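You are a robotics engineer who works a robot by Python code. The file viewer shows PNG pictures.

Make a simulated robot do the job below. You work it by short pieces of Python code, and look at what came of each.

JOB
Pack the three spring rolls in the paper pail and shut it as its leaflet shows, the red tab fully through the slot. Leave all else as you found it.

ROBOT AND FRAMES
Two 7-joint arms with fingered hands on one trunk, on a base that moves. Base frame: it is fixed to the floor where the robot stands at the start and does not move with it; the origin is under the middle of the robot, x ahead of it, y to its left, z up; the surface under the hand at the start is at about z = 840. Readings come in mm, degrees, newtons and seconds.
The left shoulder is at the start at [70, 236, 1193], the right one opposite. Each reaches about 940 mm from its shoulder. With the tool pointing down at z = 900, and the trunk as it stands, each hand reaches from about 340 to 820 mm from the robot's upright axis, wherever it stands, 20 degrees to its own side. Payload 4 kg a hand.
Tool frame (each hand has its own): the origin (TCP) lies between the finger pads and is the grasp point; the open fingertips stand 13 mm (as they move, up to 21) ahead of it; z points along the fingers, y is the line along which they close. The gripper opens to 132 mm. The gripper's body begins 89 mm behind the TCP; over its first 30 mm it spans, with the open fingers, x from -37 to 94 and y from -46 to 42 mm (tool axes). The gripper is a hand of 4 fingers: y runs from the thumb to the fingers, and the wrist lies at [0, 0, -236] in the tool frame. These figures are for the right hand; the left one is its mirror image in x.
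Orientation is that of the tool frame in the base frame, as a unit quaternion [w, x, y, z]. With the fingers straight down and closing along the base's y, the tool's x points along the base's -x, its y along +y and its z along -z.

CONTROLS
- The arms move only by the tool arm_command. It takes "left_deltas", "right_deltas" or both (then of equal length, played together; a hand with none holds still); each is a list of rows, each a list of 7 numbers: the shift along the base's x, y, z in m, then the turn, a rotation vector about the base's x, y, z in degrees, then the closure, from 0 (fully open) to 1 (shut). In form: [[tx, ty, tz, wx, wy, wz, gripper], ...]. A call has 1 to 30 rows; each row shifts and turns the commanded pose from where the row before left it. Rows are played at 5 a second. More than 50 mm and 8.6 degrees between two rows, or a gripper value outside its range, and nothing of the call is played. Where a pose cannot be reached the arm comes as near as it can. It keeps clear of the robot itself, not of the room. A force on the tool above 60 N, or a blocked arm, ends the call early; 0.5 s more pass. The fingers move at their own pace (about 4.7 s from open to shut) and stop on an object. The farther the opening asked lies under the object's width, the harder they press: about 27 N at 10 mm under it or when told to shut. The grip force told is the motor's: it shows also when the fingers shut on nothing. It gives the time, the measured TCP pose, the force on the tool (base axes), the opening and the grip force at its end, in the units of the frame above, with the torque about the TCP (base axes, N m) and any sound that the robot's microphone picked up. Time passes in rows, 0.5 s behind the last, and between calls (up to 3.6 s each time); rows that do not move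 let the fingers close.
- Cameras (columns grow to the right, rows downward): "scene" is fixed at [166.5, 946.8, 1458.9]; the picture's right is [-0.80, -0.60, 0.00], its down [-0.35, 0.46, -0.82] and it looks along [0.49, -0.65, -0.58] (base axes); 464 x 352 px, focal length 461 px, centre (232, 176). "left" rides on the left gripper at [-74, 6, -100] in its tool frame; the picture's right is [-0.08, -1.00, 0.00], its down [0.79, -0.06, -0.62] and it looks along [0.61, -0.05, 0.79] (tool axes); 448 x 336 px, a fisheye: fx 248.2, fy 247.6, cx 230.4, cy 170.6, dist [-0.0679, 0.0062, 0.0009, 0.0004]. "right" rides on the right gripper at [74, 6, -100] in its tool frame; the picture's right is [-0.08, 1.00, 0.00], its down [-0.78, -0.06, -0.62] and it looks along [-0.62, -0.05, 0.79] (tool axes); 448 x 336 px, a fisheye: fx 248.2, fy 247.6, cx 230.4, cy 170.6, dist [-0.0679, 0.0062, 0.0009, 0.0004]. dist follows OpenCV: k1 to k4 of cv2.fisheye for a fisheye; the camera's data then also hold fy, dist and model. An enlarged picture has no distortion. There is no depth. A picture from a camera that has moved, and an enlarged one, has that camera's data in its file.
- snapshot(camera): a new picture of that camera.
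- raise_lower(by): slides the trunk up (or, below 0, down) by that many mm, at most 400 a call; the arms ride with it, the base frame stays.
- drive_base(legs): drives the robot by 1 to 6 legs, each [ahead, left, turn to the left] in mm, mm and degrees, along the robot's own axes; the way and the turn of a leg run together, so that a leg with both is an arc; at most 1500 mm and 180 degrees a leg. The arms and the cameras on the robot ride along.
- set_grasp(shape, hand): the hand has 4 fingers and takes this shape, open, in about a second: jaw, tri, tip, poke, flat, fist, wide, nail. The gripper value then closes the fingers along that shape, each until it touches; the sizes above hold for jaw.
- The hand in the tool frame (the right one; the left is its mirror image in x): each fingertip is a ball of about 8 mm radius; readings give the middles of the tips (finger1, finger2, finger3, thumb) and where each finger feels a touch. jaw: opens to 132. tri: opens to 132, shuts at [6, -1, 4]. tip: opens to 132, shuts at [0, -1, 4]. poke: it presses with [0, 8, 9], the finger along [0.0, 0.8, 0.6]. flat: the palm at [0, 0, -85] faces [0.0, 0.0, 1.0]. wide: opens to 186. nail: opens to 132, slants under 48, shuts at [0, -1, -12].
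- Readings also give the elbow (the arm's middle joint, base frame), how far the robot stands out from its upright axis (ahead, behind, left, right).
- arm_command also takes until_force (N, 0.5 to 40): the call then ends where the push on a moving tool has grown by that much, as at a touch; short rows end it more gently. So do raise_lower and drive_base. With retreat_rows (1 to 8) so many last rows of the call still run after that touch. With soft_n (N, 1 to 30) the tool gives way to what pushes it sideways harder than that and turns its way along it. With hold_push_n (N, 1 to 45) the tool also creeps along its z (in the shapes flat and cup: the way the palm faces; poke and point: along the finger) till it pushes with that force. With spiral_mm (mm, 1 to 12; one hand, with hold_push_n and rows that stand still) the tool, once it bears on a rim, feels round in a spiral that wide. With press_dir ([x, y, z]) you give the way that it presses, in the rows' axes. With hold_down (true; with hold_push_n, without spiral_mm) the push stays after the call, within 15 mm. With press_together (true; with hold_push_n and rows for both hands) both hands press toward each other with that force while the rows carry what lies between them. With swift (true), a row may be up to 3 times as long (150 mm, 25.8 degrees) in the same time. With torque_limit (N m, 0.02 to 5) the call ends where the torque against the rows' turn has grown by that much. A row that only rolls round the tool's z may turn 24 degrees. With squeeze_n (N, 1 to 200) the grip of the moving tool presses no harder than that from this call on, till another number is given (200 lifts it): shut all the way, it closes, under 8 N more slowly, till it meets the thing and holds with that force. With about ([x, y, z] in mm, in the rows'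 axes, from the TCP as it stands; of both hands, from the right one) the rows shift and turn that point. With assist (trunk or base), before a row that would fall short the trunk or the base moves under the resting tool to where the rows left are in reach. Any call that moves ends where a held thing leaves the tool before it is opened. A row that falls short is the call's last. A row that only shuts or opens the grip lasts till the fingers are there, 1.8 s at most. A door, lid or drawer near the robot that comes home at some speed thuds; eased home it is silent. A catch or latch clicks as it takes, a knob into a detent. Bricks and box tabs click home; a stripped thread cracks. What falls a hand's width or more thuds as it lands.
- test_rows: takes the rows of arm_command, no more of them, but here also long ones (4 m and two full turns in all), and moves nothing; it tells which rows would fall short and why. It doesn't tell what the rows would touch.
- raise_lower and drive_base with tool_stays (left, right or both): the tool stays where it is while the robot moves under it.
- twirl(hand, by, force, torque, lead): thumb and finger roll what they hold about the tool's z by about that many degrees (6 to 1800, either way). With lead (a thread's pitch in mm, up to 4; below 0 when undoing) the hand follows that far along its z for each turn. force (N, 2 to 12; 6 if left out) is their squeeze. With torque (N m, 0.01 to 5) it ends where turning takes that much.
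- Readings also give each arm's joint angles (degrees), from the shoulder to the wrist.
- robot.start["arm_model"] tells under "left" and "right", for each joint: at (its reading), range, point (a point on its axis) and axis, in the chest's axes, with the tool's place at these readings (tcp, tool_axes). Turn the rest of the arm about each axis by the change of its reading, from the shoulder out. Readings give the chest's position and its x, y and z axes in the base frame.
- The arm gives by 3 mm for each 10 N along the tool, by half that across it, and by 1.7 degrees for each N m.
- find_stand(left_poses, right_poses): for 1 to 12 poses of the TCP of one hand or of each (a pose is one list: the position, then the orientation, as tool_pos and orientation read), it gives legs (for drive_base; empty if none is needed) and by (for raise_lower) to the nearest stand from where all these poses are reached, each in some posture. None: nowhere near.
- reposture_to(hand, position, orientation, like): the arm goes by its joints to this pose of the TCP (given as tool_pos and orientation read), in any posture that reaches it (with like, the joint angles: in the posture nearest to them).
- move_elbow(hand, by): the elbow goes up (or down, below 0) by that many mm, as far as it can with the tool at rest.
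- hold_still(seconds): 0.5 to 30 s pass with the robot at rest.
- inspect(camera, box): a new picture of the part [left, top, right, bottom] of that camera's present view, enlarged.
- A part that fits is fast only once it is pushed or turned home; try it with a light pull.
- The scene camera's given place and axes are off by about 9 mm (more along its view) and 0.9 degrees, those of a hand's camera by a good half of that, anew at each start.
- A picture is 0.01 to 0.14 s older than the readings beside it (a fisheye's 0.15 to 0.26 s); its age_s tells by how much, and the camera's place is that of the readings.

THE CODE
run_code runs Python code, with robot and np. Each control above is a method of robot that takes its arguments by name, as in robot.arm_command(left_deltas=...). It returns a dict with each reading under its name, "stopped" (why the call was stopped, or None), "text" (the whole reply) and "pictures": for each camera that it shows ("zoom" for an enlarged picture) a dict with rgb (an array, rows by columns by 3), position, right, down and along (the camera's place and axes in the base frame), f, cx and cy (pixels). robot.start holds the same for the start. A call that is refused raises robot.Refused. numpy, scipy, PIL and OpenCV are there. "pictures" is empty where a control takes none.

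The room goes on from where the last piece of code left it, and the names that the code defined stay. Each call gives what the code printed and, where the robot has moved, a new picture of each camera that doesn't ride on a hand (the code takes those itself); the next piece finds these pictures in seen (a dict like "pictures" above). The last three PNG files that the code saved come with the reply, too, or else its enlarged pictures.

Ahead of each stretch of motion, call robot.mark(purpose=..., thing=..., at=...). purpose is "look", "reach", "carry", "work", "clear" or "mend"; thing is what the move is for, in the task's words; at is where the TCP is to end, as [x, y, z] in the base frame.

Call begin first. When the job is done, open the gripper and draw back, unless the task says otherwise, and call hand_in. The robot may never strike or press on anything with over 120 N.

Request:
begin()

```text
The code runs in /workdir/runs/start0.
time: 0.0
left_tool_pos: [516.3, 448.5, 1065.6]
left_orientation: [-0.001, 0.0, 1.0, -0.001]
left_force: [-0.9, 0.4, 0.5]
left_ft_torque: [0.0, 0.0, 0.04]
left_gripper_width: 131.5
left_finger_force: 0.1
left_shape: jaw
left_fingertips: [[-23.5, 74.6, 5.8], [-0.3, 74.0, 4.6], [22.9, 74.9, 5.0], [-0.3, -76.4, 3.3]]
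left_joint angles: [-24.3, 142.6, 11.8, 94.4, -61.0, 44.3, -146.1]
left_elbow: [214.1, 439.2, 1436.4]
right_tool_pos: [407.6, -42.2, 1045.9]
right_orientation: [-0.001, 0.0, 1.0, 0.0]
right_force: [0.2, -0.1, -0.3]
right_ft_torque: [-0.02, 0.02, 0.03]
right_gripper_width: 131.7
right_finger_force: 0.1
right_shape: jaw
right_fingertips: [[22.6, 73.8, 5.1], [0.2, 73.9, 5.4], [-22.8, 73.4, 5.3], [-0.1, -74.8, 3.3]]
right_joint angles: [120.8, 20.9, -93.0, 117.2, -83.7, 29.1, 97.2]
right_elbow: [359.5, -329.7, 1360.1]
trunk travel left (down, up): [-673.0, 267.0]
robot x, y, heading: [-0.2, 0.5, 0.0]
stands out: [617.0, 288.0, 532.0, 388.0]
chest position: [3.7, 2.4, 1192.6]
chest axes: [[1.0, 0.0, -0.0033], [0.0, 1.0, -0.0012], [0.0033, 0.0012, 1.0]]
at 0 s; pictures: scene
```

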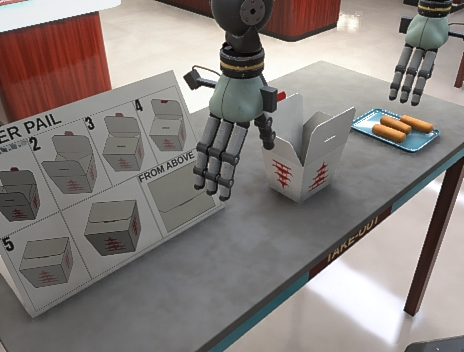

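```python
from PIL import Image
import json
def save(p,name,scale=1):
    im=Image.fromarray(p['rgb'])
    if scale!=1: im=im.resize((int(im.width*scale),int(im.height*scale)),Image.LANCZOS)
    im.save(name)
print(robot.start.keys())
print({k:v for k,v in robot.start['pictures']['scene'].items() if k!='rgb'})
r=robot.inspect(camera='scene',box=[0,60,240,320]); save(r['pictures']['zoom'],'a.png'); print(r['text']); print(r['pictures']['zoom']['rgb'].shape)
r=robot.snapshot(camera='left'); L0=r['pictures']['left']; save(L0,'b.png',2); print(r['text'])
r=robot.snapshot(camera='right'); R0=r['pictures']['right']; save(R0,'c.png',2)
print({k:v for k,v in L0.items() if k!='rgb'})
print(robot.start['arm_model'])
```

```text
dict_keys(['stopped', 'text', 'time', 'left_tool_pos', 'left_orientation', 'left_force', 'left_ft_torque', 'left_gripper_width', 'left_finger_force', 'left_shape', 'left_fingertips', 'left_joint angles', 'left_elbow', 'right_tool_pos', 'right_orientation', 'right_force', 'right_ft_torque', 'right_gripper_width', 'right_finger_force', 'right_shape', 'right_fingertips', 'right_joint angles', 'right_elbow', 'trunk travel left (down, up)', 'robot x, y, heading', 'stands out', 'chest position', 'chest axes', 'pictures', 'arm_model'])
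{'position': array([ 166.5,  946.8, 1458.9]), 'right': array([-0.7995, -0.6007,  0.    ]), 'down': array([-0.3457,  0.4601, -0.8178]), 'along': array([ 0.4912, -0.6538, -0.5755]), 'f': 461.3, 'cx': 232.0, 'cy': 176.0, 'age_s': 0.028}
1.35 times; it has an f, cx and cy of its own
(352, 464, 3)
taken
{'position': array([ 591.9,  454.1, 1165.2]), 'right': array([ 7.84e-02, -9.97e-01,  3.00e-04]), 'down': array([-0.7841, -0.0614,  0.6176]), 'along': array([-0.6157, -0.0486, -0.7865]), 'f': 248.2, 'cx': 230.4, 'cy': 170.6, 'fy': 247.6, 'dist': array([-0.0679,  0.0062,  0.0009,  0.0004]), 'model': 'fisheye', 'age_s': 0.169}
{'left': {'at': [-24.34, 142.56, 11.76, 94.36, -61.03, 44.28, -146.06], 'range': [[-66.0, 170.0], [-23.0, 147.0], [-147.0, 147.0], [2.0, 144.0], [-84.0, 84.0], [-115.0, 115.0], [-172.0, 172.0]], 'point': [[66.1, 160.9, 0.7], [66.1, 234.1, 0.8], [99.9, 297.4, 76.3], [208.5, 439.9, 243.6], [477.8, 400.5, 169.8], [508.6, 446.1, 113.9], [508.9, 446.1, 58.9]], 'axis': [[0.0, -1.0, -0.0012], [0.9125, 0.0005, -0.4091], [-0.3248, -0.6071, -0.7252], [-0.0576, 0.7781, -0.6255], [-0.3957, -0.593, -0.7012], [-0.8298, 0.558, -0.0037], [-0.0054, -0.0014, 1.0]], 'slides': [False, False, False, False, False, False, False], 'tcp': [509.9, 446.4, -122.5], 'tool_axes': [[-1.0, -0.0003, -0.0054], [-0.0003, 1.0, 0.0014], [0.0054, 0.0014, -1.0]]}, 'right': {'at': [120.81, 20.89, -93.02, 117.19, -83.66, 29.12, 97.19], 'range': [[-66.0, 170.0], [-23.0, 147.0], [-147.0, 147.0], [2.0, 144.0], [-84.0, 84.0], [-115.0, 115.0], [-172.0, 172.0]], 'point': [[66.1, -163.7, 0.3], [66.1, -236.9, 0.2], [149.5, -274.1, 50.3], [354.7, -331.7, 171.6], [362.1, -50.1, 160.2], [400.4, -45.2, 91.8], [400.7, -45.2, 36.8]], 'axis': [[0.0, -1.0, -0.0012], [0.515, 0.001, -0.8572], [0.8008, -0.3572, 0.4807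], [-0.4982, 0.0481, 0.8657], [0.8642, 0.1085, 0.4913], [-0.1249, 0.9922, 0.0006], [0.0053, 0.0013, -1.0]], 'slides': [False, False, False, False, False, False, False], 'tcp': [401.6, -44.9, -144.5], 'tool_axes': [[-1.0, 0.0003, -0.0053], [0.0003, 1.0, 0.0013], [0.0053, 0.0013, -1.0]]}}
at 0 s; pictures: a.png, b.png, c.png
```

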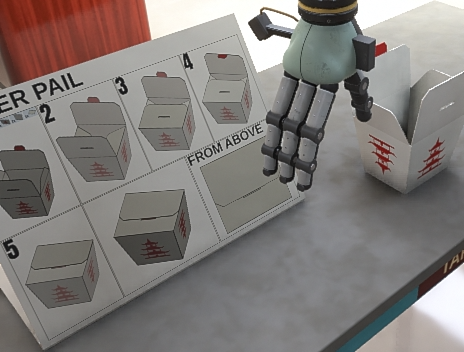

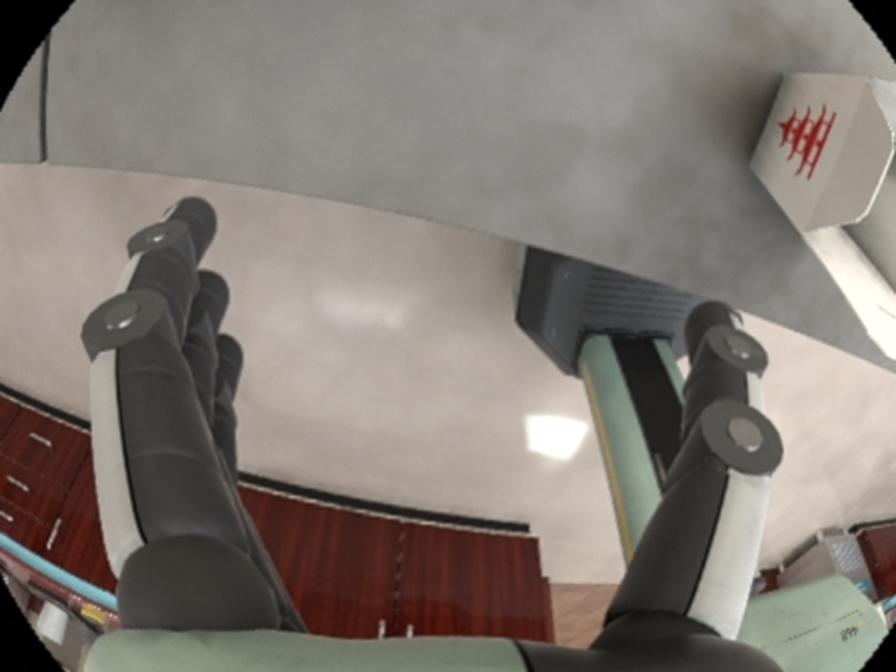

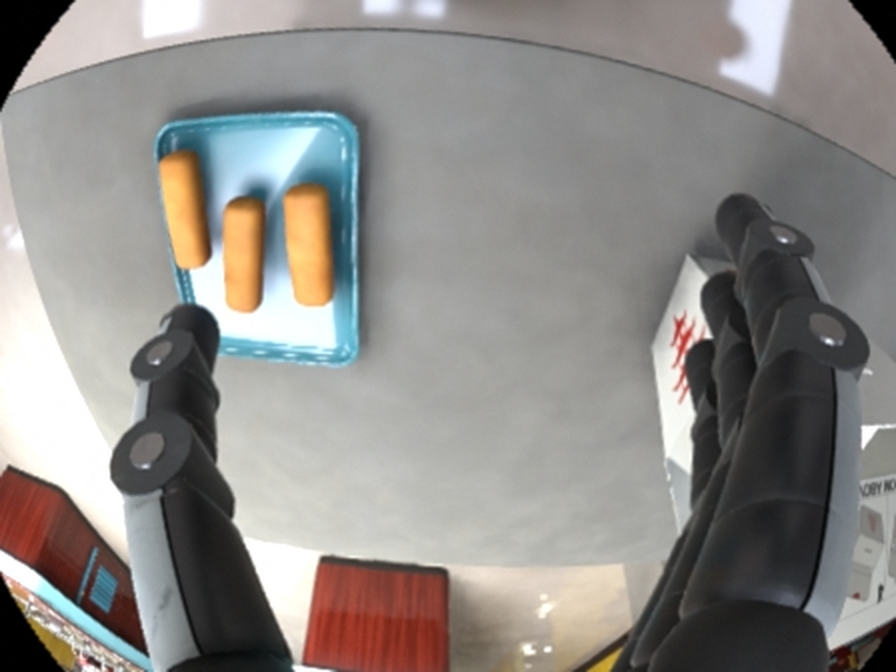

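```python
def zoom(cam,box,name,scale=2):
    r=robot.inspect(camera=cam,box=box); p=r['pictures']['zoom']; save(p,name,scale); return p
zoom('scene',[0,110,110,230],'a.png')
zoom('scene',[90,85,200,185],'b.png')
zoom('scene',[0,190,150,310],'c.png')
```

```text
at 0 s; pictures: a.png, b.png, c.png
```

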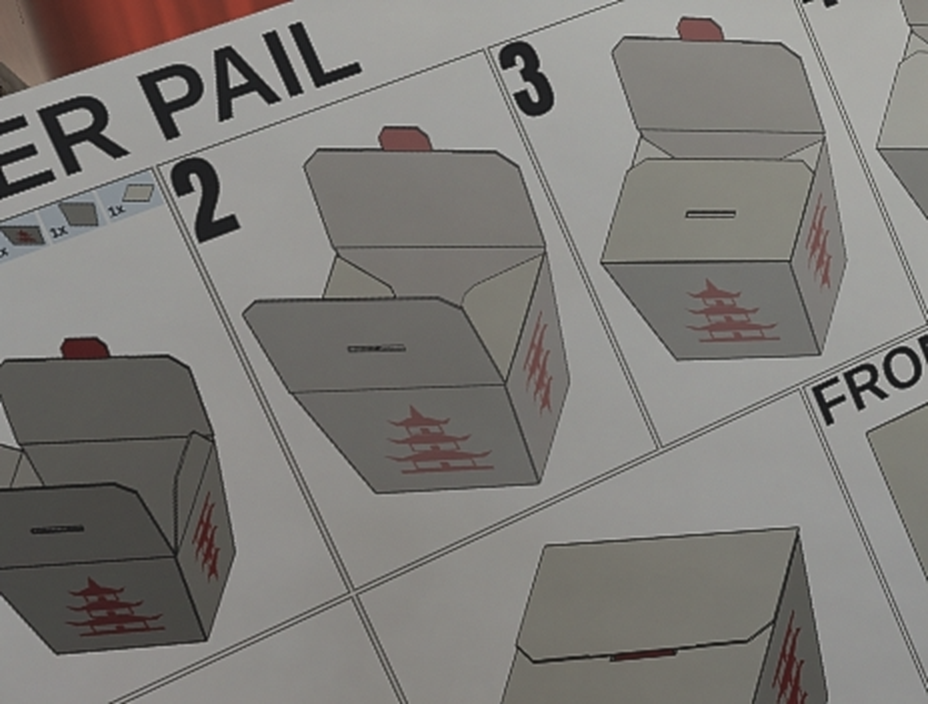

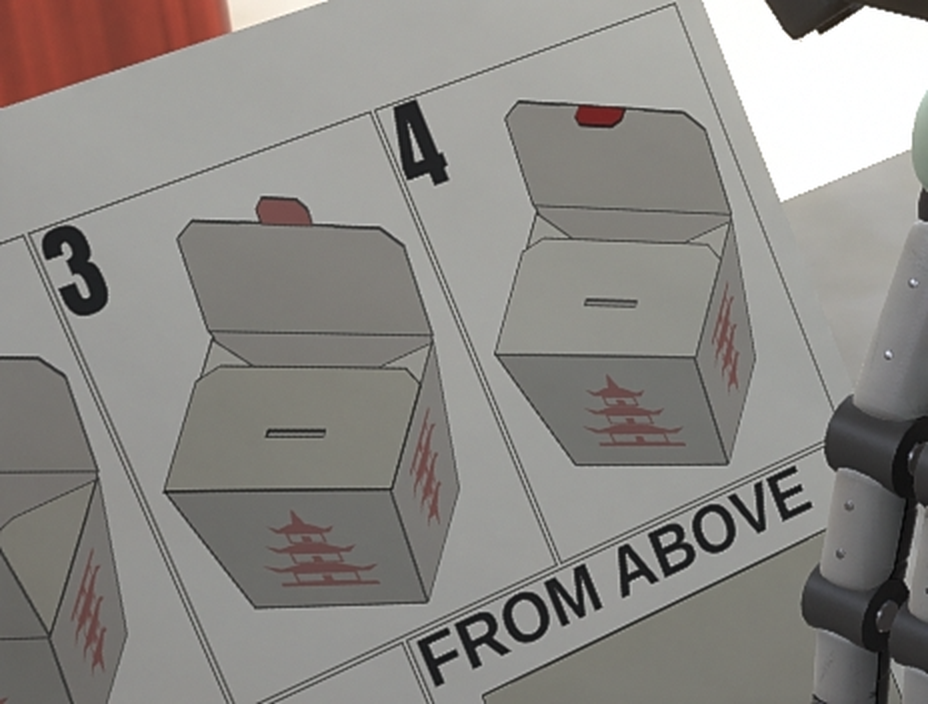

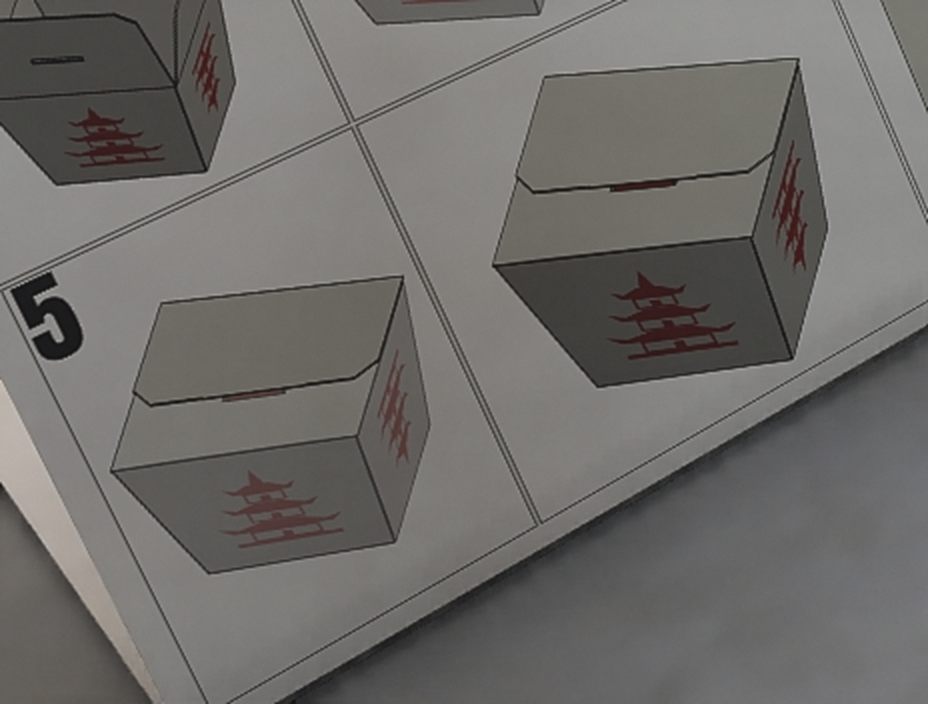

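```python
Zp0=zoom('scene',[240,80,400,210],'a.png')
Zt0=zoom('scene',[345,90,445,165],'b.png')
zoom('scene',[125,150,235,245],'c.png')
```

```text
at 0 s; pictures: a.png, b.png, c.png
```

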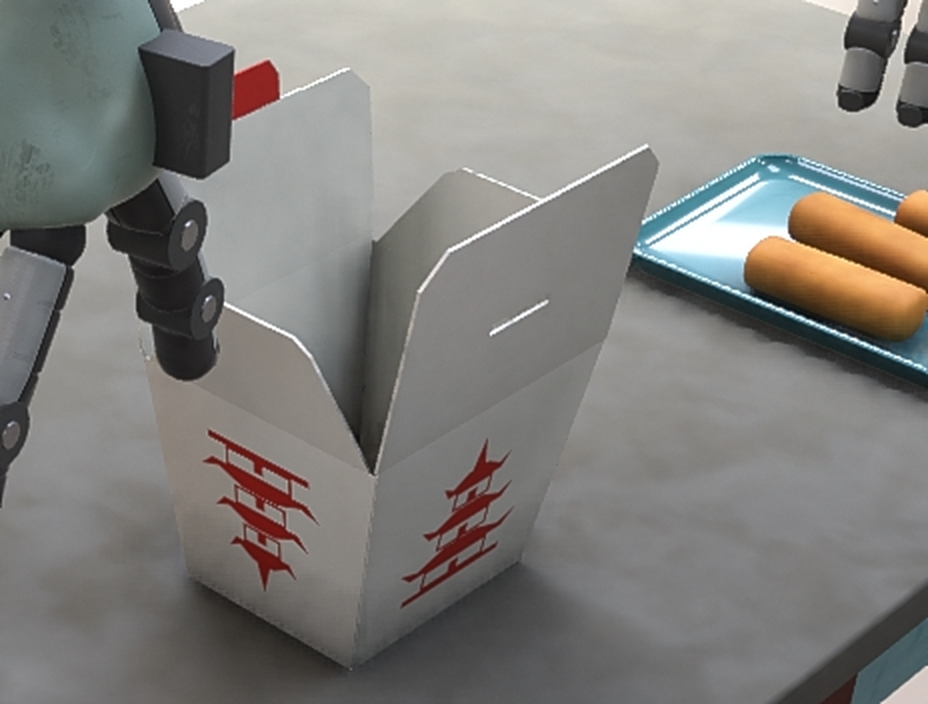

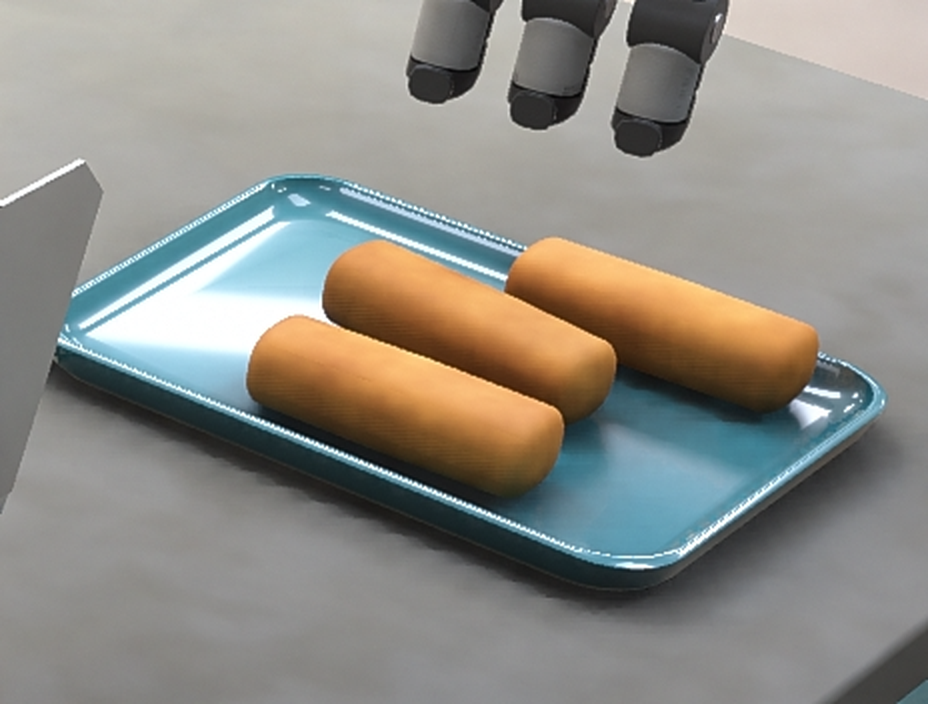

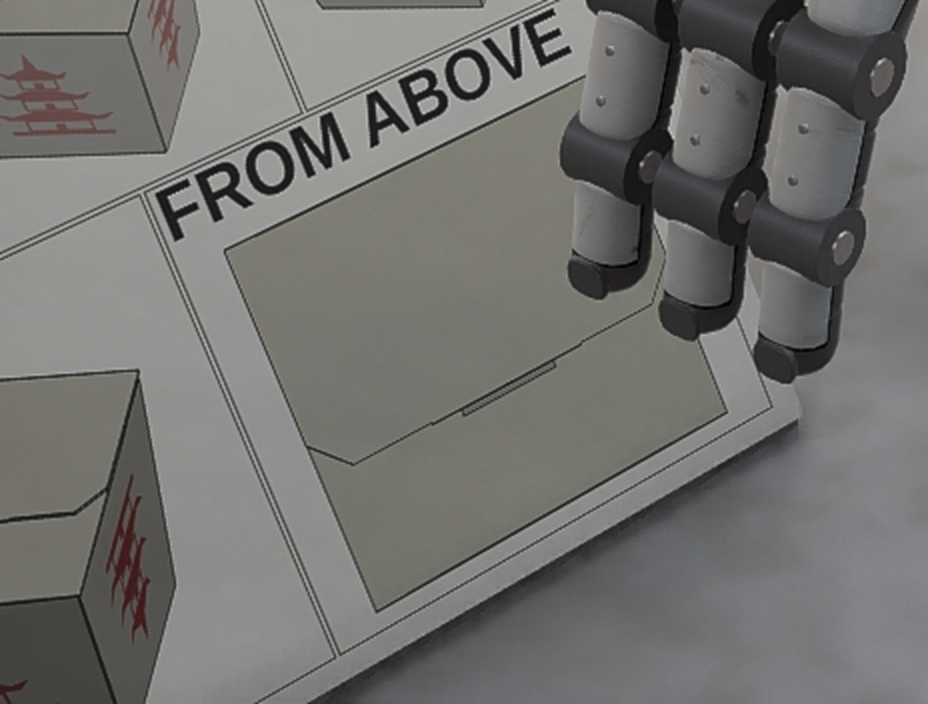

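```python
ZL0=zoom('left',[348,20,448,190],'a.png')
ZR0=zoom('right',[310,110,448,290],'b.png')
zoom('scene',[0,125,60,185],'c.png')
print({k:v for k,v in ZL0.items() if k!='rgb'})
print({k:v for k,v in Zp0.items() if k!='rgb'})
```

```text
{'position': array([ 591.9,  454.1, 1165.2]), 'right': array([ 7.84e-02, -9.97e-01,  3.00e-04]), 'down': array([-0.7841, -0.0614,  0.6176]), 'along': array([-0.6157, -0.0486, -0.7865]), 'f': 197.9, 'cx': 23.4, 'cy': 424.2, 'age_s': 0.169}
{'position': array([ 166.5,  946.8, 1458.9]), 'right': array([-0.7995, -0.6007,  0.    ]), 'down': array([-0.3457,  0.4601, -0.8178]), 'along': array([ 0.4912, -0.6538, -0.5755]), 'f': 1249.1, 'cx': -6.3, 'cy': 259.9, 'age_s': 0.028}
at 0 s; pictures: a.png, b.png, c.png
```

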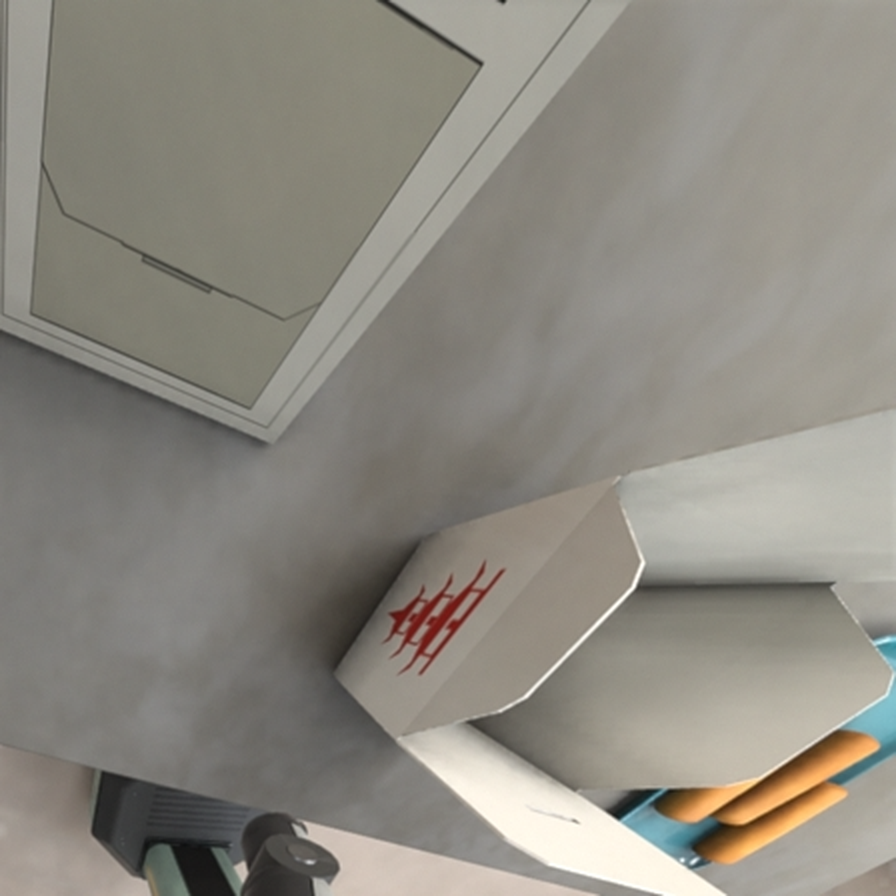

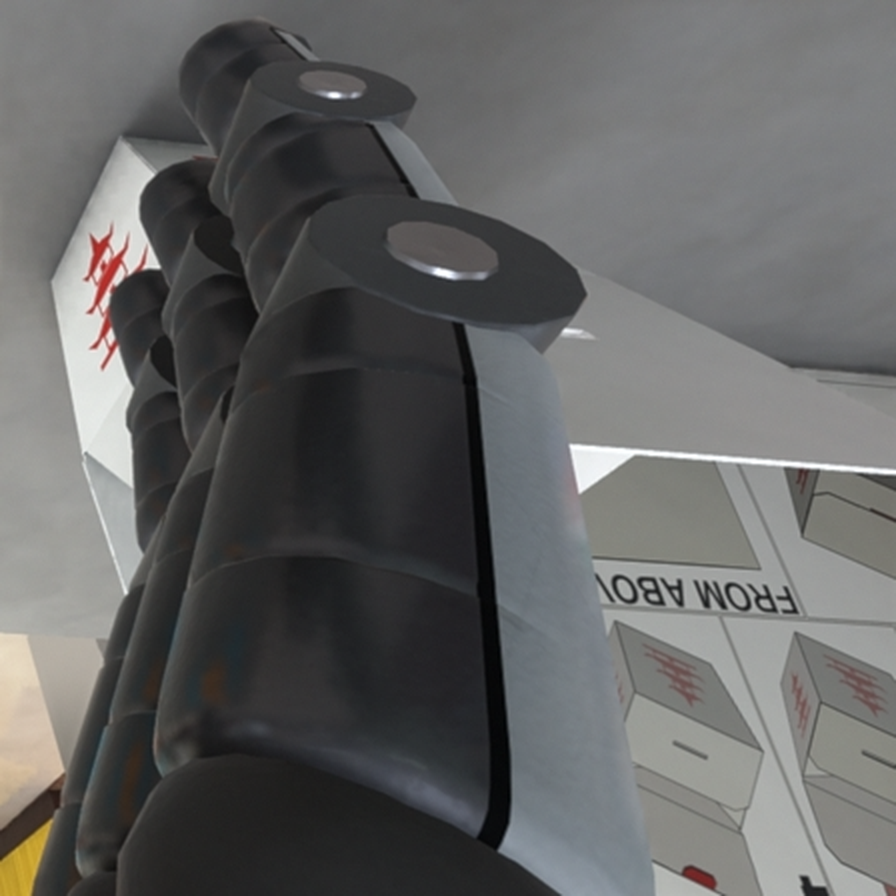

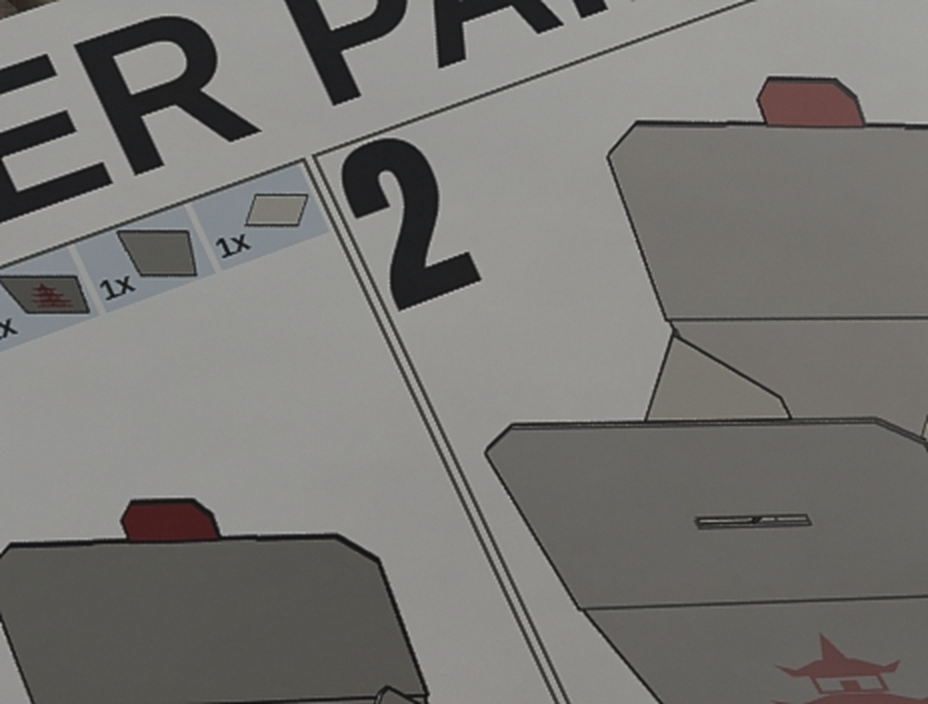

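```python
import cv2
from scipy.spatial.transform import Rotation as Rot
from scipy.optimize import least_squares
np.set_printoptions(precision=1,suppress=True,linewidth=150)
def ray(p,u,v,s=2):
    u=(u+0.5)/s-0.5; v=(v+0.5)/s-0.5
    if p.get('model')=='fisheye':
        K=np.array([[p['f'],0,p['cx']],[0,p['fy'],p['cy']],[0,0,1.]])
        xd=(u-p['cx'])/p['f']; yd=(v-p['cy'])/p['fy']; td=np.hypot(xd,yd); t=td; k=p['dist']
        for i in range(30):
            t=td/(1+k[0]*t**2+k[1]*t**4+k[2]*t**6+k[3]*t**8)
        c=np.array([xd/td*np.sin(t),yd/td*np.sin(t),np.cos(t)])
    else:
        c=np.array([(u-p['cx'])/p['f'],(v-p['cy'])/p['f'],1.])
    d=c[0]*p['right']+c[1]*p['down']+c[2]*p['along']
    return np.array(p['position'],float),d/np.linalg.norm(d)
def proj(p,X,s=2):
    d=np.array(X,float)-p['position']; c=np.array([d@p['right'],d@p['down'],d@p['along']])
    if p.get('model')=='fisheye':
        r=np.hypot(c[0],c[1]); t=np.arctan2(r,c[2]); k=p['dist']; td=t*(1+k[0]*t**2+k[1]*t**4+k[2]*t**6+k[3]*t**8)
        u=p['cx']+p['f']*td*c[0]/r; v=p['cy']+p['fy']*td*c[1]/r
    else:
        u=p['cx']+p['f']*c[0]/c[2]; v=p['cy']+p['f']*c[1]/c[2]
    return np.array([(u+0.5)*s-0.5,(v+0.5)*s-0.5])
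def onz(p,u,v,z,s=2):
    o,d=ray(p,u,v,s); return o+d*(z-o[2])/d[2]
def tri(*obs):
    A=np.zeros((3,3));b=np.zeros(3);rs=[ray(*o) for o in obs]
    for o,d in rs:
        M=np.eye(3)-np.outer(d,d);A+=M;b+=M@o
    X=np.linalg.solve(A,b)
    return X,[round(float(np.linalg.norm(np.cross(X-o,d))),1) for o,d in rs]
print('bNL',tri((Zp0,354,667),(ZL0,336,675)),onz(Zp0,354,667,840),onz(ZL0,336,675,840))
print('bFL',tri((Zp0,190,575),(ZL0,421,541)),onz(Zp0,190,575,840),onz(ZL0,421,541,840))
print('bNR',tri((Zp0,521,561),(ZR0,121,137)),onz(Zp0,521,561,840),onz(ZR0,121,137,840))
print('bFR',onz(ZR0,51,280,840))
print('rNL',tri((Zp0,375,475),(ZL0,399,738)))
print('rFL',tri((Zp0,143,350),(ZL0,619,477)))
print('rFR',tri((Zp0,374,241),(ZL0,832,585),(ZR0,83,455)))
print('rNR',tri((Zp0,603,342),(ZL0,580,790)))
print('sideL top',tri((Zp0,296,336),(ZL0,527,697)))
print('sideR top',tri((Zp0,463,170),(ZL0,886,697)))
print('slotflap TL',tri((Zp0,449,250),(ZL0,549,865)))
print('slot L',tri((Zp0,491,334),(ZL0,527,808),(ZR0,597,336)))
print('slot R',tri((Zp0,548,301),(ZL0,580,821)))
ZR1=zoom('right',[65,45,195,195],'a.png')
ZL1=zoom('left',[380,40,448,120],'b.png')
Zp1=zoom('scene',[265,85,365,165],'c.png')
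```

```text
bNL (array([525. , 217.8, 826.6]), [3.0, 3.0]) [517.6 237.3 840. ] [526.1 223.8 840. ]
bFL (array([611.4, 206.9, 828.2]), [3.1, 3.1]) [603.5 224.7 840. ] [609.4 212.2 840. ]
bNR (array([504.1, 123.9, 835. ]), [3.4, 3.4]) [497.5 132.7 840. ] [505.2 122.1 840. ]
bFR [591.8 103.8 840. ]
rNL (array([515.3, 238.6, 936.3]), [2.6, 2.6])
rFL (array([630.9, 222.4, 940.7]), [2.5, 2.5])
rFR (array([604.5,  88. , 942.9]), [4.6, 1.5, 4.1])
rNR (array([490.2,  98.4, 936.1]), [2.5, 2.5])
sideL top (array([553.7, 238.9, 983.3]), [2.6, 2.6])
sideR top (array([566. ,  88.2, 987. ]), [2.9, 2.9])
slotflap TL (array([ 499.6,  233.9, 1035.2]), [2.2, 2.2])
slot L (array([498.6, 199.6, 988.9]), [6.0, 4.2, 3.0])
slot R (array([492.9, 154.6, 981.7]), [3.6, 3.6])
at 0 s; pictures: a.png, b.png, c.png
```

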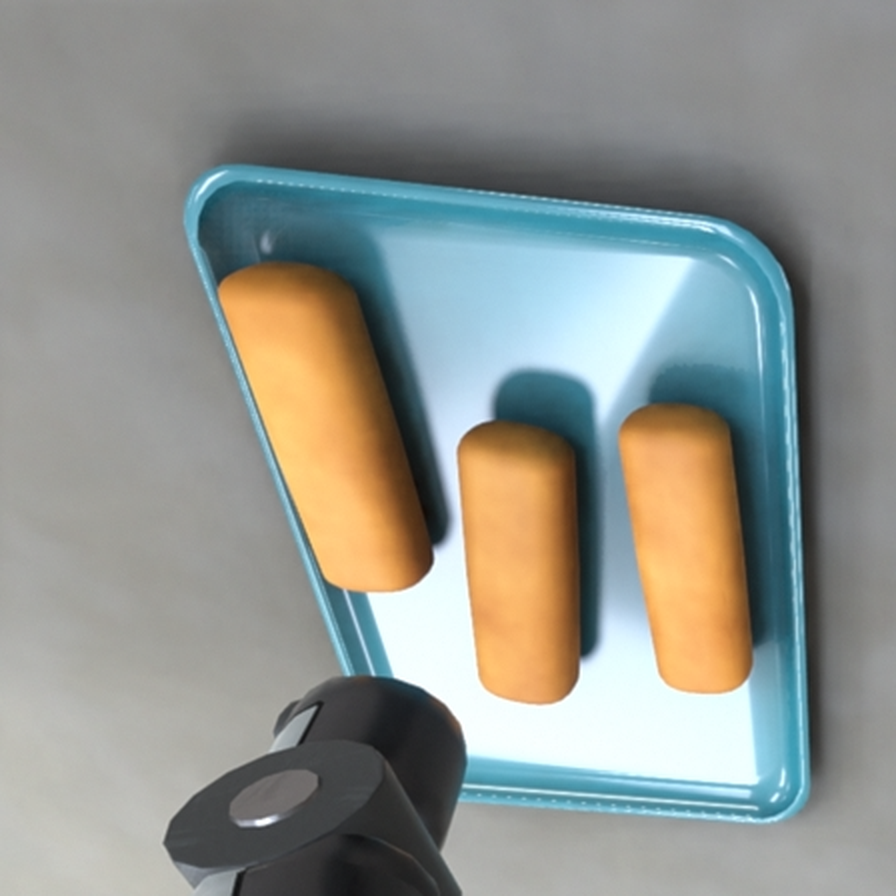

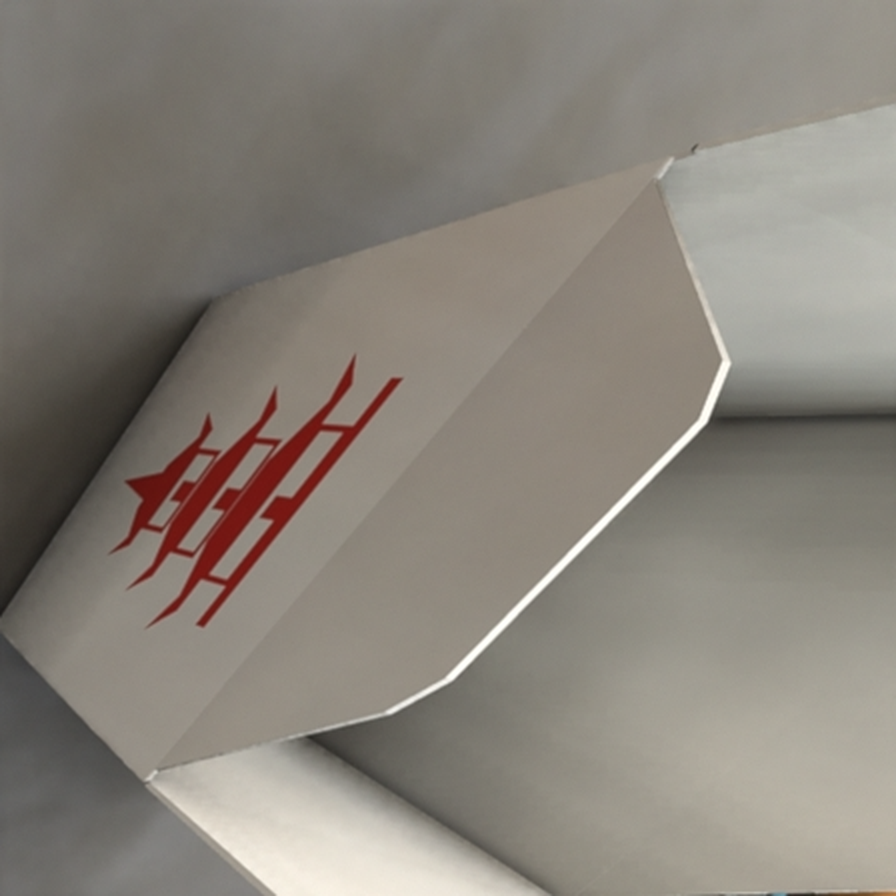

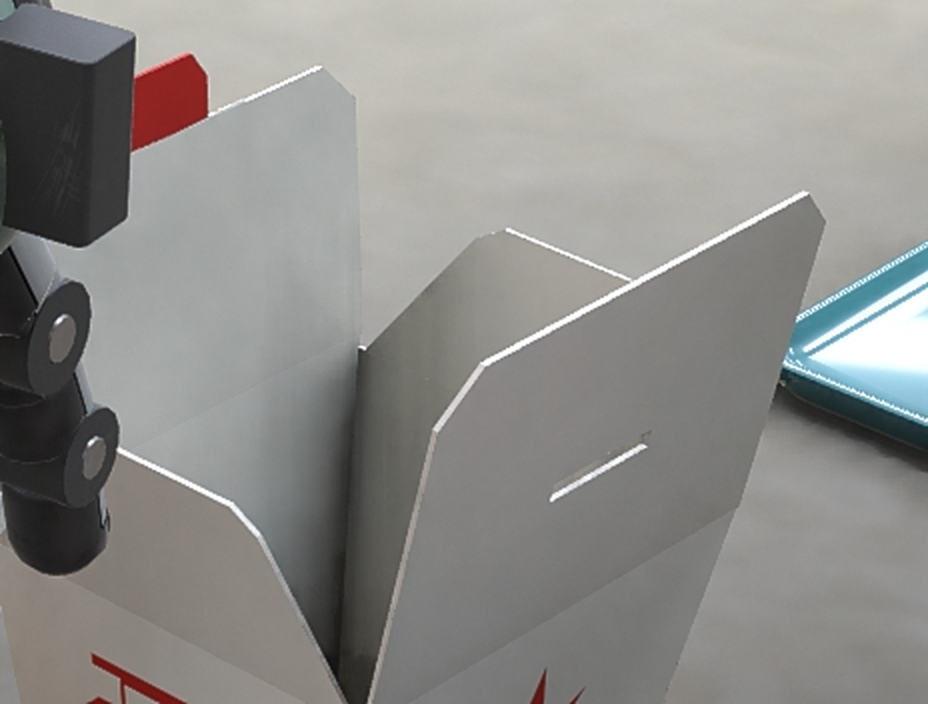

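```python
ZsL=zoom('scene',[170,60,300,210],'a.png')
ZsR=zoom('scene',[370,0,464,115],'b.png')
ZRf=zoom('right',[70,70,400,230],'c.png')
S0=robot.start
```

```text
at 0 s; pictures: a.png, b.png, c.png
```

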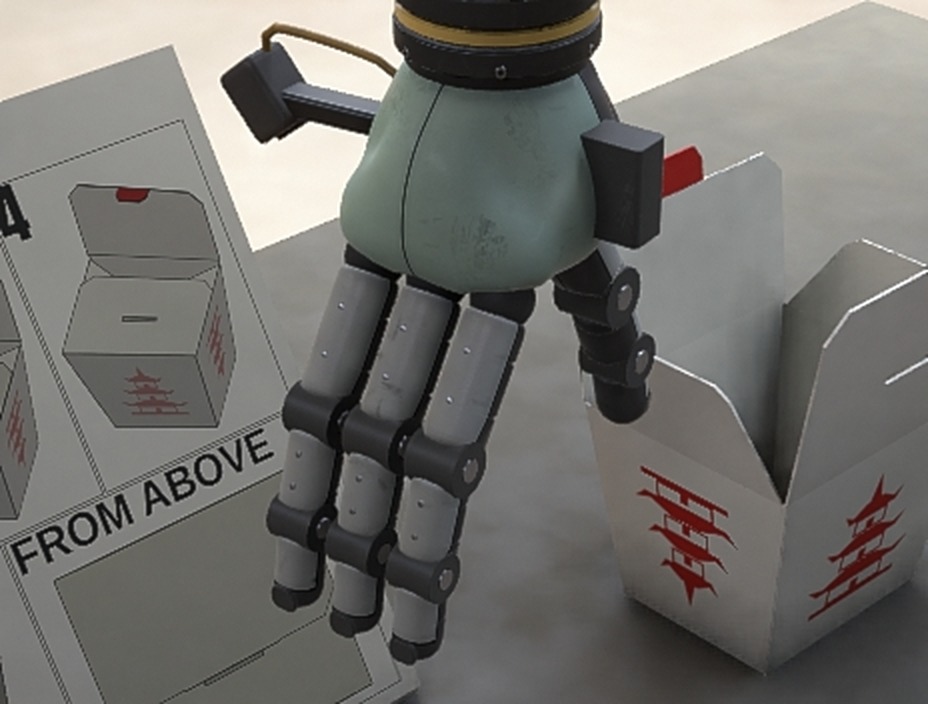

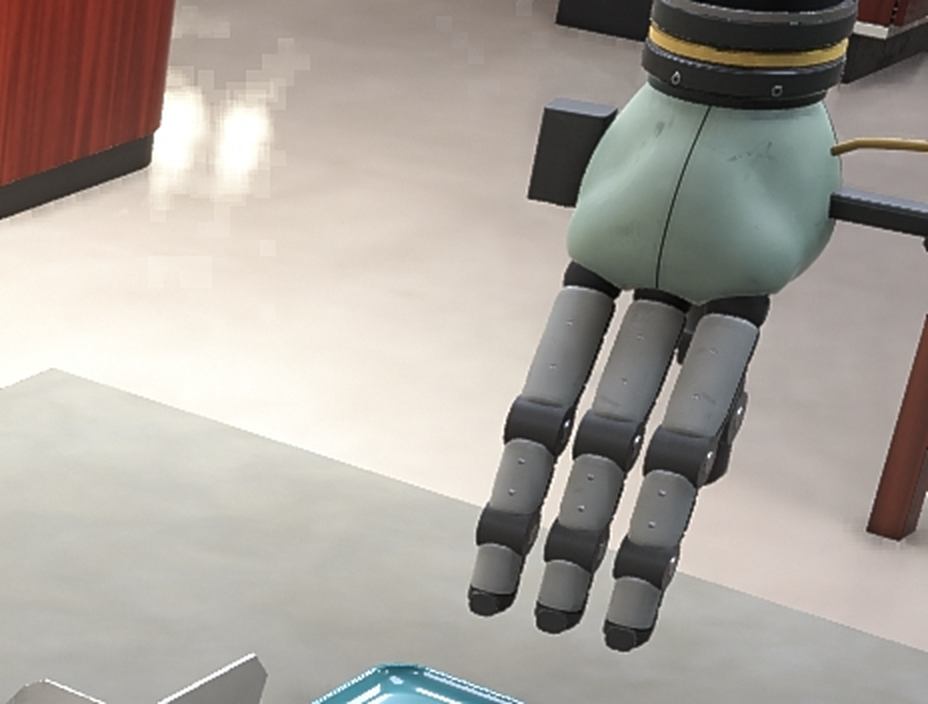

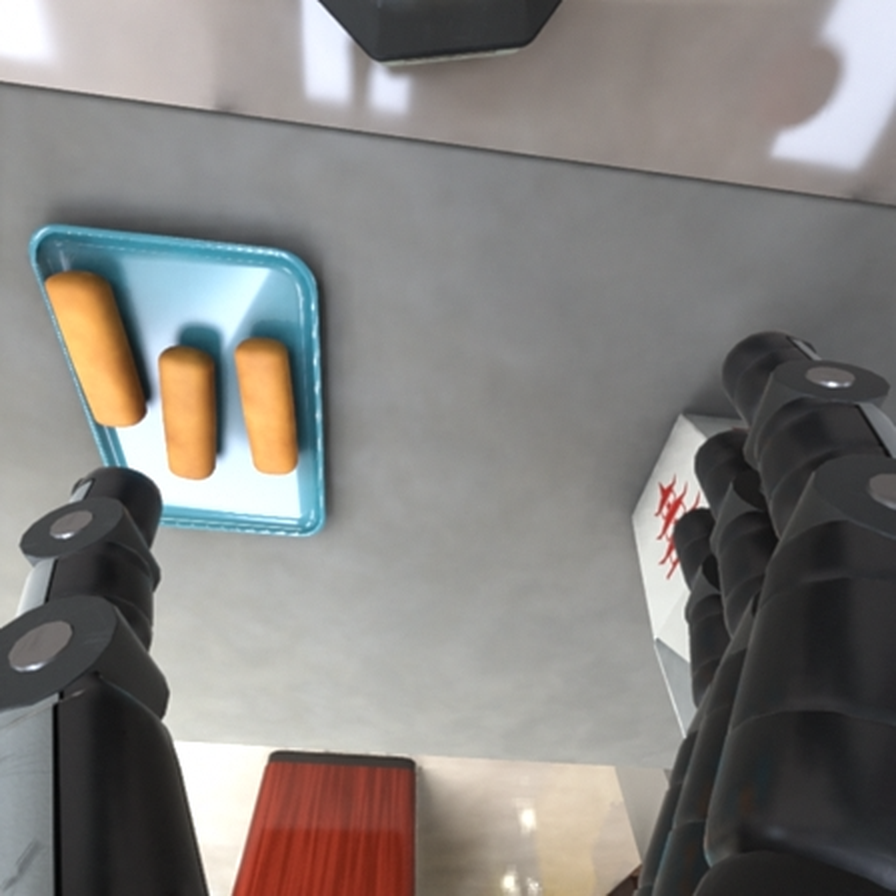

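```python
def Rq(q): return Rot.from_quat([q[1],q[2],q[3],q[0]])
def qof(R): 
    q=R.as_quat(); return [float(q[3]),float(q[0]),float(q[1]),float(q[2])]
def tips(r,h): return np.array(r[h+'_tool_pos'])+Rq(r[h+'_orientation']).apply(np.array(r[h+'_fingertips']))
CAL={'scene':np.zeros(6),'left':np.zeros(6),'right':np.zeros(6)}
def cor(p,cam,cal=None):
    c=(cal or CAL)[cam]; M=np.array([p['right'],p['down'],p['along']]).T
    q=dict(p); q['position']=p['position']+M@c[:3]; M2=M@Rot.from_rotvec(np.radians(c[3:])).as_matrix()
    q['right'],q['down'],q['along']=M2.T; return q
# pail model: u = far (+), v = left (+)
PN=['cx','cy','yaw','z0','ax','ay','bx','by','h','aN','aF','aL','aR','LN','LF','LS','ch','sw','sd','ws','tw','tl']
P0=dict(cx=560,cy=162,yaw=-10,z0=838,ax=44,ay=52,bx=59,by=70,h=102,aN=100,aF=100,aL=100,aR=100,LN=95,LF=80,LS=47,ch=10,sw=18,sd=40,ws=22,tw=16,tl=18)
def W(P,u,v,w):
    a=np.radians(P['yaw']); return np.array([P['cx']+u*np.cos(a)-v*np.sin(a),P['cy']+u*np.sin(a)+v*np.cos(a),P['z0']+P['h']+w])
def flap(P,f,l,t,ang=None):
    a=np.radians(P['a'+f] if ang is None else ang)
    if f=='N': return W(P,-P['bx']+l*np.cos(a),t,l*np.sin(a))
    if f=='F': return W(P,P['bx']-l*np.cos(a),t,l*np.sin(a))
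    if f=='L': return W(P,t,P['by']-l*np.cos(a),l*np.sin(a))
    if f=='R': return W(P,t,-P['by']+l*np.cos(a),l*np.sin(a))
def pt(P,n):
    k=n.split('_')[0]; s=n.split('_')[1]
    su=-1 if 'N' in s else 1; sv=1 if 'L' in s else -1
    if k=='b': return W(P,su*P['ax'],sv*P['ay'],-P['h'])
    if k=='r': return W(P,su*P['bx'],sv*P['by'],0)
    if k=='top': return flap(P,s[0],P['L'+s[0]],sv*(P['by']-1-P['ch']))
    if k=='cham': return flap(P,s[0],P['L'+s[0]]-P['ch'],sv*(P['by']-1))
    if k=='side': return flap(P,s[1],P['LS'],su*P['ws'])
    if k=='slot': return flap(P,'N',P['sd'],sv*P['sw'])
    if k=='troot': return flap(P,'F',P['LF'],sv*P['tw'])
    if k=='ttop': return flap(P,'F',P['LF']+P['tl'],sv*(P['tw']-5))
OBS=[];FIX=[]
def add(p,cam,**kw):
    for n,uv in kw.items(): OBS.append((p,cam,n,np.array(uv,float)))
add(Zp0,'scene',b_NL=(354,667),b_FL=(190,575),b_NR=(521,561),r_NL=(375,475),r_NR=(603,342),r_FR=(372,241),cham_NL=(419,292),top_NL=(449,250),top_NR=(647,146),cham_NR=(659,163),slot_L=(491,334),slot_R=(548,301),side_NL=(296,336),side_FR=(463,170),top_FR=(349,68),cham_FR=(369,87),troot_R=(279,99),ttop_R=(268,61))
add(ZL0,'left',b_NL=(336,675),b_FL=(421,541),r_NL=(399,738),r_FL=(619,477),r_FR=(832,585),r_NR=(580,790),side_NL=(527,697),side_FL=(638,585),side_FR=(886,697),side_NR=(757,779),top_NL=(549,865),cham_NL=(503,838))
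add(ZR0,'right',b_NR=(121,137),b_FR=(51,280),r_FR=(83,455))
tl_=tips(S0,'left');tr_=tips(S0,'right')
for i,uv in enumerate([(298,587),(357,612),(418,637),(624,399)]): FIX.append((ZsL,'scene',tl_[i],np.array(uv,float)))
for i,uv in enumerate([(630,628),(561,610),(494,592)]): FIX.append((ZsR,'scene',tr_[i],np.array(uv,float)))
for i,uv in enumerate([(770,372),(731,462),(704,537),(119,505)]): FIX.append((ZRf,'right',tr_[i],np.array(uv,float)))
for i,uv in enumerate([(191,222),(208,290),(224,353),(711,327)]): FIX.append((L0,'left',tl_[i],np.array(uv,float)))
def rres(p,uv,X):
    o,d=ray(p,*uv); e=(X-o)-((X-o)@d)*d; return e
def fit(verbose=True):
    global CAL,P
    def unpack(x): return {'scene':x[:6],'left':x[6:12],'right':x[12:18]},dict(zip(PN,x[18:]))
    def f(x):
        cal,P=unpack(x); r=[]
        for p,cam,n,uv in OBS: r+=list(rres(cor(p,cam,cal),uv,pt(P,n))/0.8)
        for p,cam,X,uv in FIX: r+=list(rres(cor(p,cam,cal),uv,X)/1.0)
        r+=list(cal['scene']/np.array([5,5,9,.6,.6,.6]))+list(cal['left']/np.array([3,3,5,.35,.35,.35]))+list(cal['right']/np.array([3,3,5,.35,.35,.35]))
        r+=[(P[k]-P0[k])/20 for k in PN]
        return np.array(r)
    x0=np.r_[np.zeros(18),[P0[k] for k in PN]]
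    s=least_squares(f,x0,loss='soft_l1'); CAL,P=unpack(s.x)
    if verbose:
        print({k:np.round(v,2).tolist() for k,v in CAL.items()}); print({k:round(float(v),1) for k,v in P.items()})
        print([(cam,n,round(float(np.linalg.norm(rres(cor(p,cam),uv,pt(P,n)))),1)) for p,cam,n,uv in OBS])
        print([(cam,round(float(np.linalg.norm(rres(cor(p,cam),uv,X))),1)) for p,cam,X,uv in FIX])
fit()
cR=cor(ZR1,'right'); cS=cor(Zt0,'scene')
for n,a,b in [('A',(686,548),(405,406)),('B',(520,560),(469,331)),('C',(330,437),(661,325))]:
    print(n,tri((cR,*a),(cS,*b)))
```

```text
{'scene': [2.8, -2.52, 19.32, 0.64, 0.06, 1.04], 'left': [0.26, 5.89, -3.04, 0.54, -0.21, 0.01], 'right': [1.16, -2.01, 5.98, -0.42, 0.12, -0.04]}
{'cx': 558.5, 'cy': 163.9, 'yaw': -10.9, 'z0': 842.4, 'ax': 43.7, 'ay': 53.4, 'bx': 58.0, 'by': 69.4, 'h': 105.3, 'aN': 98.9, 'aF': 97.4, 'aL': 95.8, 'aR': 97.6, 'LN': 94.6, 'LF': 80.3, 'LS': 45.3, 'ch': 11.9, 'sw': 17.1, 'sd': 41.7, 'ws': 21.0, 'tw': 14.3, 'tl': 17.2}
[('scene', 'b_NL', 1.0), ('scene', 'b_FL', 0.6), ('scene', 'b_NR', 0.6), ('scene', 'r_NL', 0.5), ('scene', 'r_NR', 0.5), ('scene', 'r_FR', 1.2), ('scene', 'cham_NL', 1.4), ('scene', 'top_NL', 1.0), ('scene', 'top_NR', 0.4), ('scene', 'cham_NR', 0.7), ('scene', 'slot_L', 0.6), ('scene', 'slot_R', 0.4), ('scene', 'side_NL', 0.1), ('scene', 'side_FR', 0.7), ('scene', 'top_FR', 0.1), ('scene', 'cham_FR', 0.1), ('scene', 'troot_R', 0.1), ('scene', 'ttop_R', 0.1), ('left', 'b_NL', 1.2), ('left', 'b_FL', 3.0), ('left', 'r_NL', 0.8), ('left', 'r_FL', 0.4), ('left', 'r_FR', 0.7), ('left', 'r_NR', 2.7), ('left', 'side_NL', 0.3), ('left', 'side_FL', 0.7), ('left', 'side_FR', 0.9), ('left', 'side_NR', 0.1), ('left', 'top_NL', 0.5), ('left', 'cham_NL', 0.7), ('right', 'b_NR', 0.2), ('right', 'b_FR',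 0.8), ('right', 'r_FR', 0.4)]
[('scene', 0.4), ('scene', 0.8), ('scene', 0.5), ('scene', 0.3), ('scene', 0.7), ('scene', 0.3), ('scene', 0.5), ('right', 0.7), ('right', 0.5), ('right', 0.7), ('right', 0.4), ('left', 1.2), ('left', 0.8), ('left', 1.0), ('left', 0.8)]
A (array([ 472. , -145.6,  859.3]), [1.6, 1.6])
B (array([ 471.7, -194.6,  861.1]), [2.0, 2.0])
C (array([ 430.4, -232.2,  860.2]), [0.4, 0.4])
at 0 s; pictures: none, as the robot has not moved
```

```python
def projN(p,X):
    d=X-p['position']; c=np.stack([d@p['right'],d@p['down'],d@p['along']],-1)
    if p.get('model')=='fisheye':
        r=np.hypot(c[...,0],c[...,1]); t=np.arctan2(r,c[...,2]); k=p['dist']; td=t*(1+k[0]*t**2+k[1]*t**4+k[2]*t**6+k[3]*t**8)
        return np.stack([p['cx']+p['f']*td*c[...,0]/r,p['cy']+p['fy']*td*c[...,1]/r],-1)
    return np.stack([p['cx']+p['f']*c[...,0]/c[...,2],p['cy']+p['f']*c[...,1]/c[...,2]],-1)
def mask(p):
    a=p['rgb'].astype(int); return ((a[...,0]-a[...,2])>35)&(a[...,0]>90)
from scipy import ndimage as ni
m=mask(cR); lab,n=ni.label(m)
ROLL={}
for name,uv,c0 in [('A',(686,548),(472,-145.6)),('B',(520,560),(471.7,-194.6)),('C',(330,437),(430,-232))]:
    mm=(lab==lab[uv[1]//2,uv[0]//2]).astype(np.uint8)
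    cn=max(cv2.findContours(mm,cv2.RETR_EXTERNAL,cv2.CHAIN_APPROX_NONE)[0],key=len)[::3,0]
    rs=[ray(cR,u,v,1) for u,v in cn]; o=rs[0][0]; D=np.array([d for _,d in rs])
    def f(x):
        c=np.array([x[0],x[1],860]); ax=np.array([np.cos(np.radians(x[2])),np.sin(np.radians(x[2])),0]); L,R,e=x[3:]
        t=((860-o[2])/D[:,2])[:,None]+np.linspace(-20,20,81)[None]
        X=o+D[:,None]*t[...,None]-c; a=X@ax; rr=np.linalg.norm(X-a[...,None]*ax,axis=-1)
        q1=np.abs(a)-(L/2-e); q2=rr-(R-e)
        sd=np.hypot(np.maximum(q1,0),np.maximum(q2,0))+np.minimum(np.maximum(q1,q2),0)-e
        return sd.min(1)
    s=least_squares(f,[*c0,0,90,14,7]); ROLL[name]=s.x; print(name,s.x,np.abs(s.fun).mean())
xs=np.arange(600,340,-0.3); ys=np.arange(-60,-320,-0.3)
G=np.stack([*np.meshgrid(xs,ys,indexing='ij'),np.full((len(xs),len(ys)),856.)],-1)
uv=projN(cR,G).astype(np.float32); im=cv2.remap(cR['rgb'],uv[...,0],uv[...,1],cv2.INTER_LINEAR)
for x in range(360,600,20): cv2.line(im,(0,int((600-x)/.3)),(15,int((600-x)/.3)),(255,0,0),1); cv2.putText(im,str(x),(16,int((600-x)/.3)),0,.4,(255,0,0))
for y in range(-300,-60,20): cv2.line(im,(int((-60-y)/.3),0),(int((-60-y)/.3),15),(255,0,0),1); cv2.putText(im,str(y),(int((-60-y)/.3),28),0,.4,(255,0,0))
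Image.fromarray(im).save('a.png')
```

```text
A [ 473.4 -144.7   -8.6   83.9   14.5    7.5] 0.22266359567558686
B [ 474.6 -196.3  -17.2   86.2   14.    10.4] 0.37016487155939715
C [ 431.3 -232.5   -9.4   86.2   13.3    8.5] 0.4468769530124103
at 0 s; pictures: a.png
```

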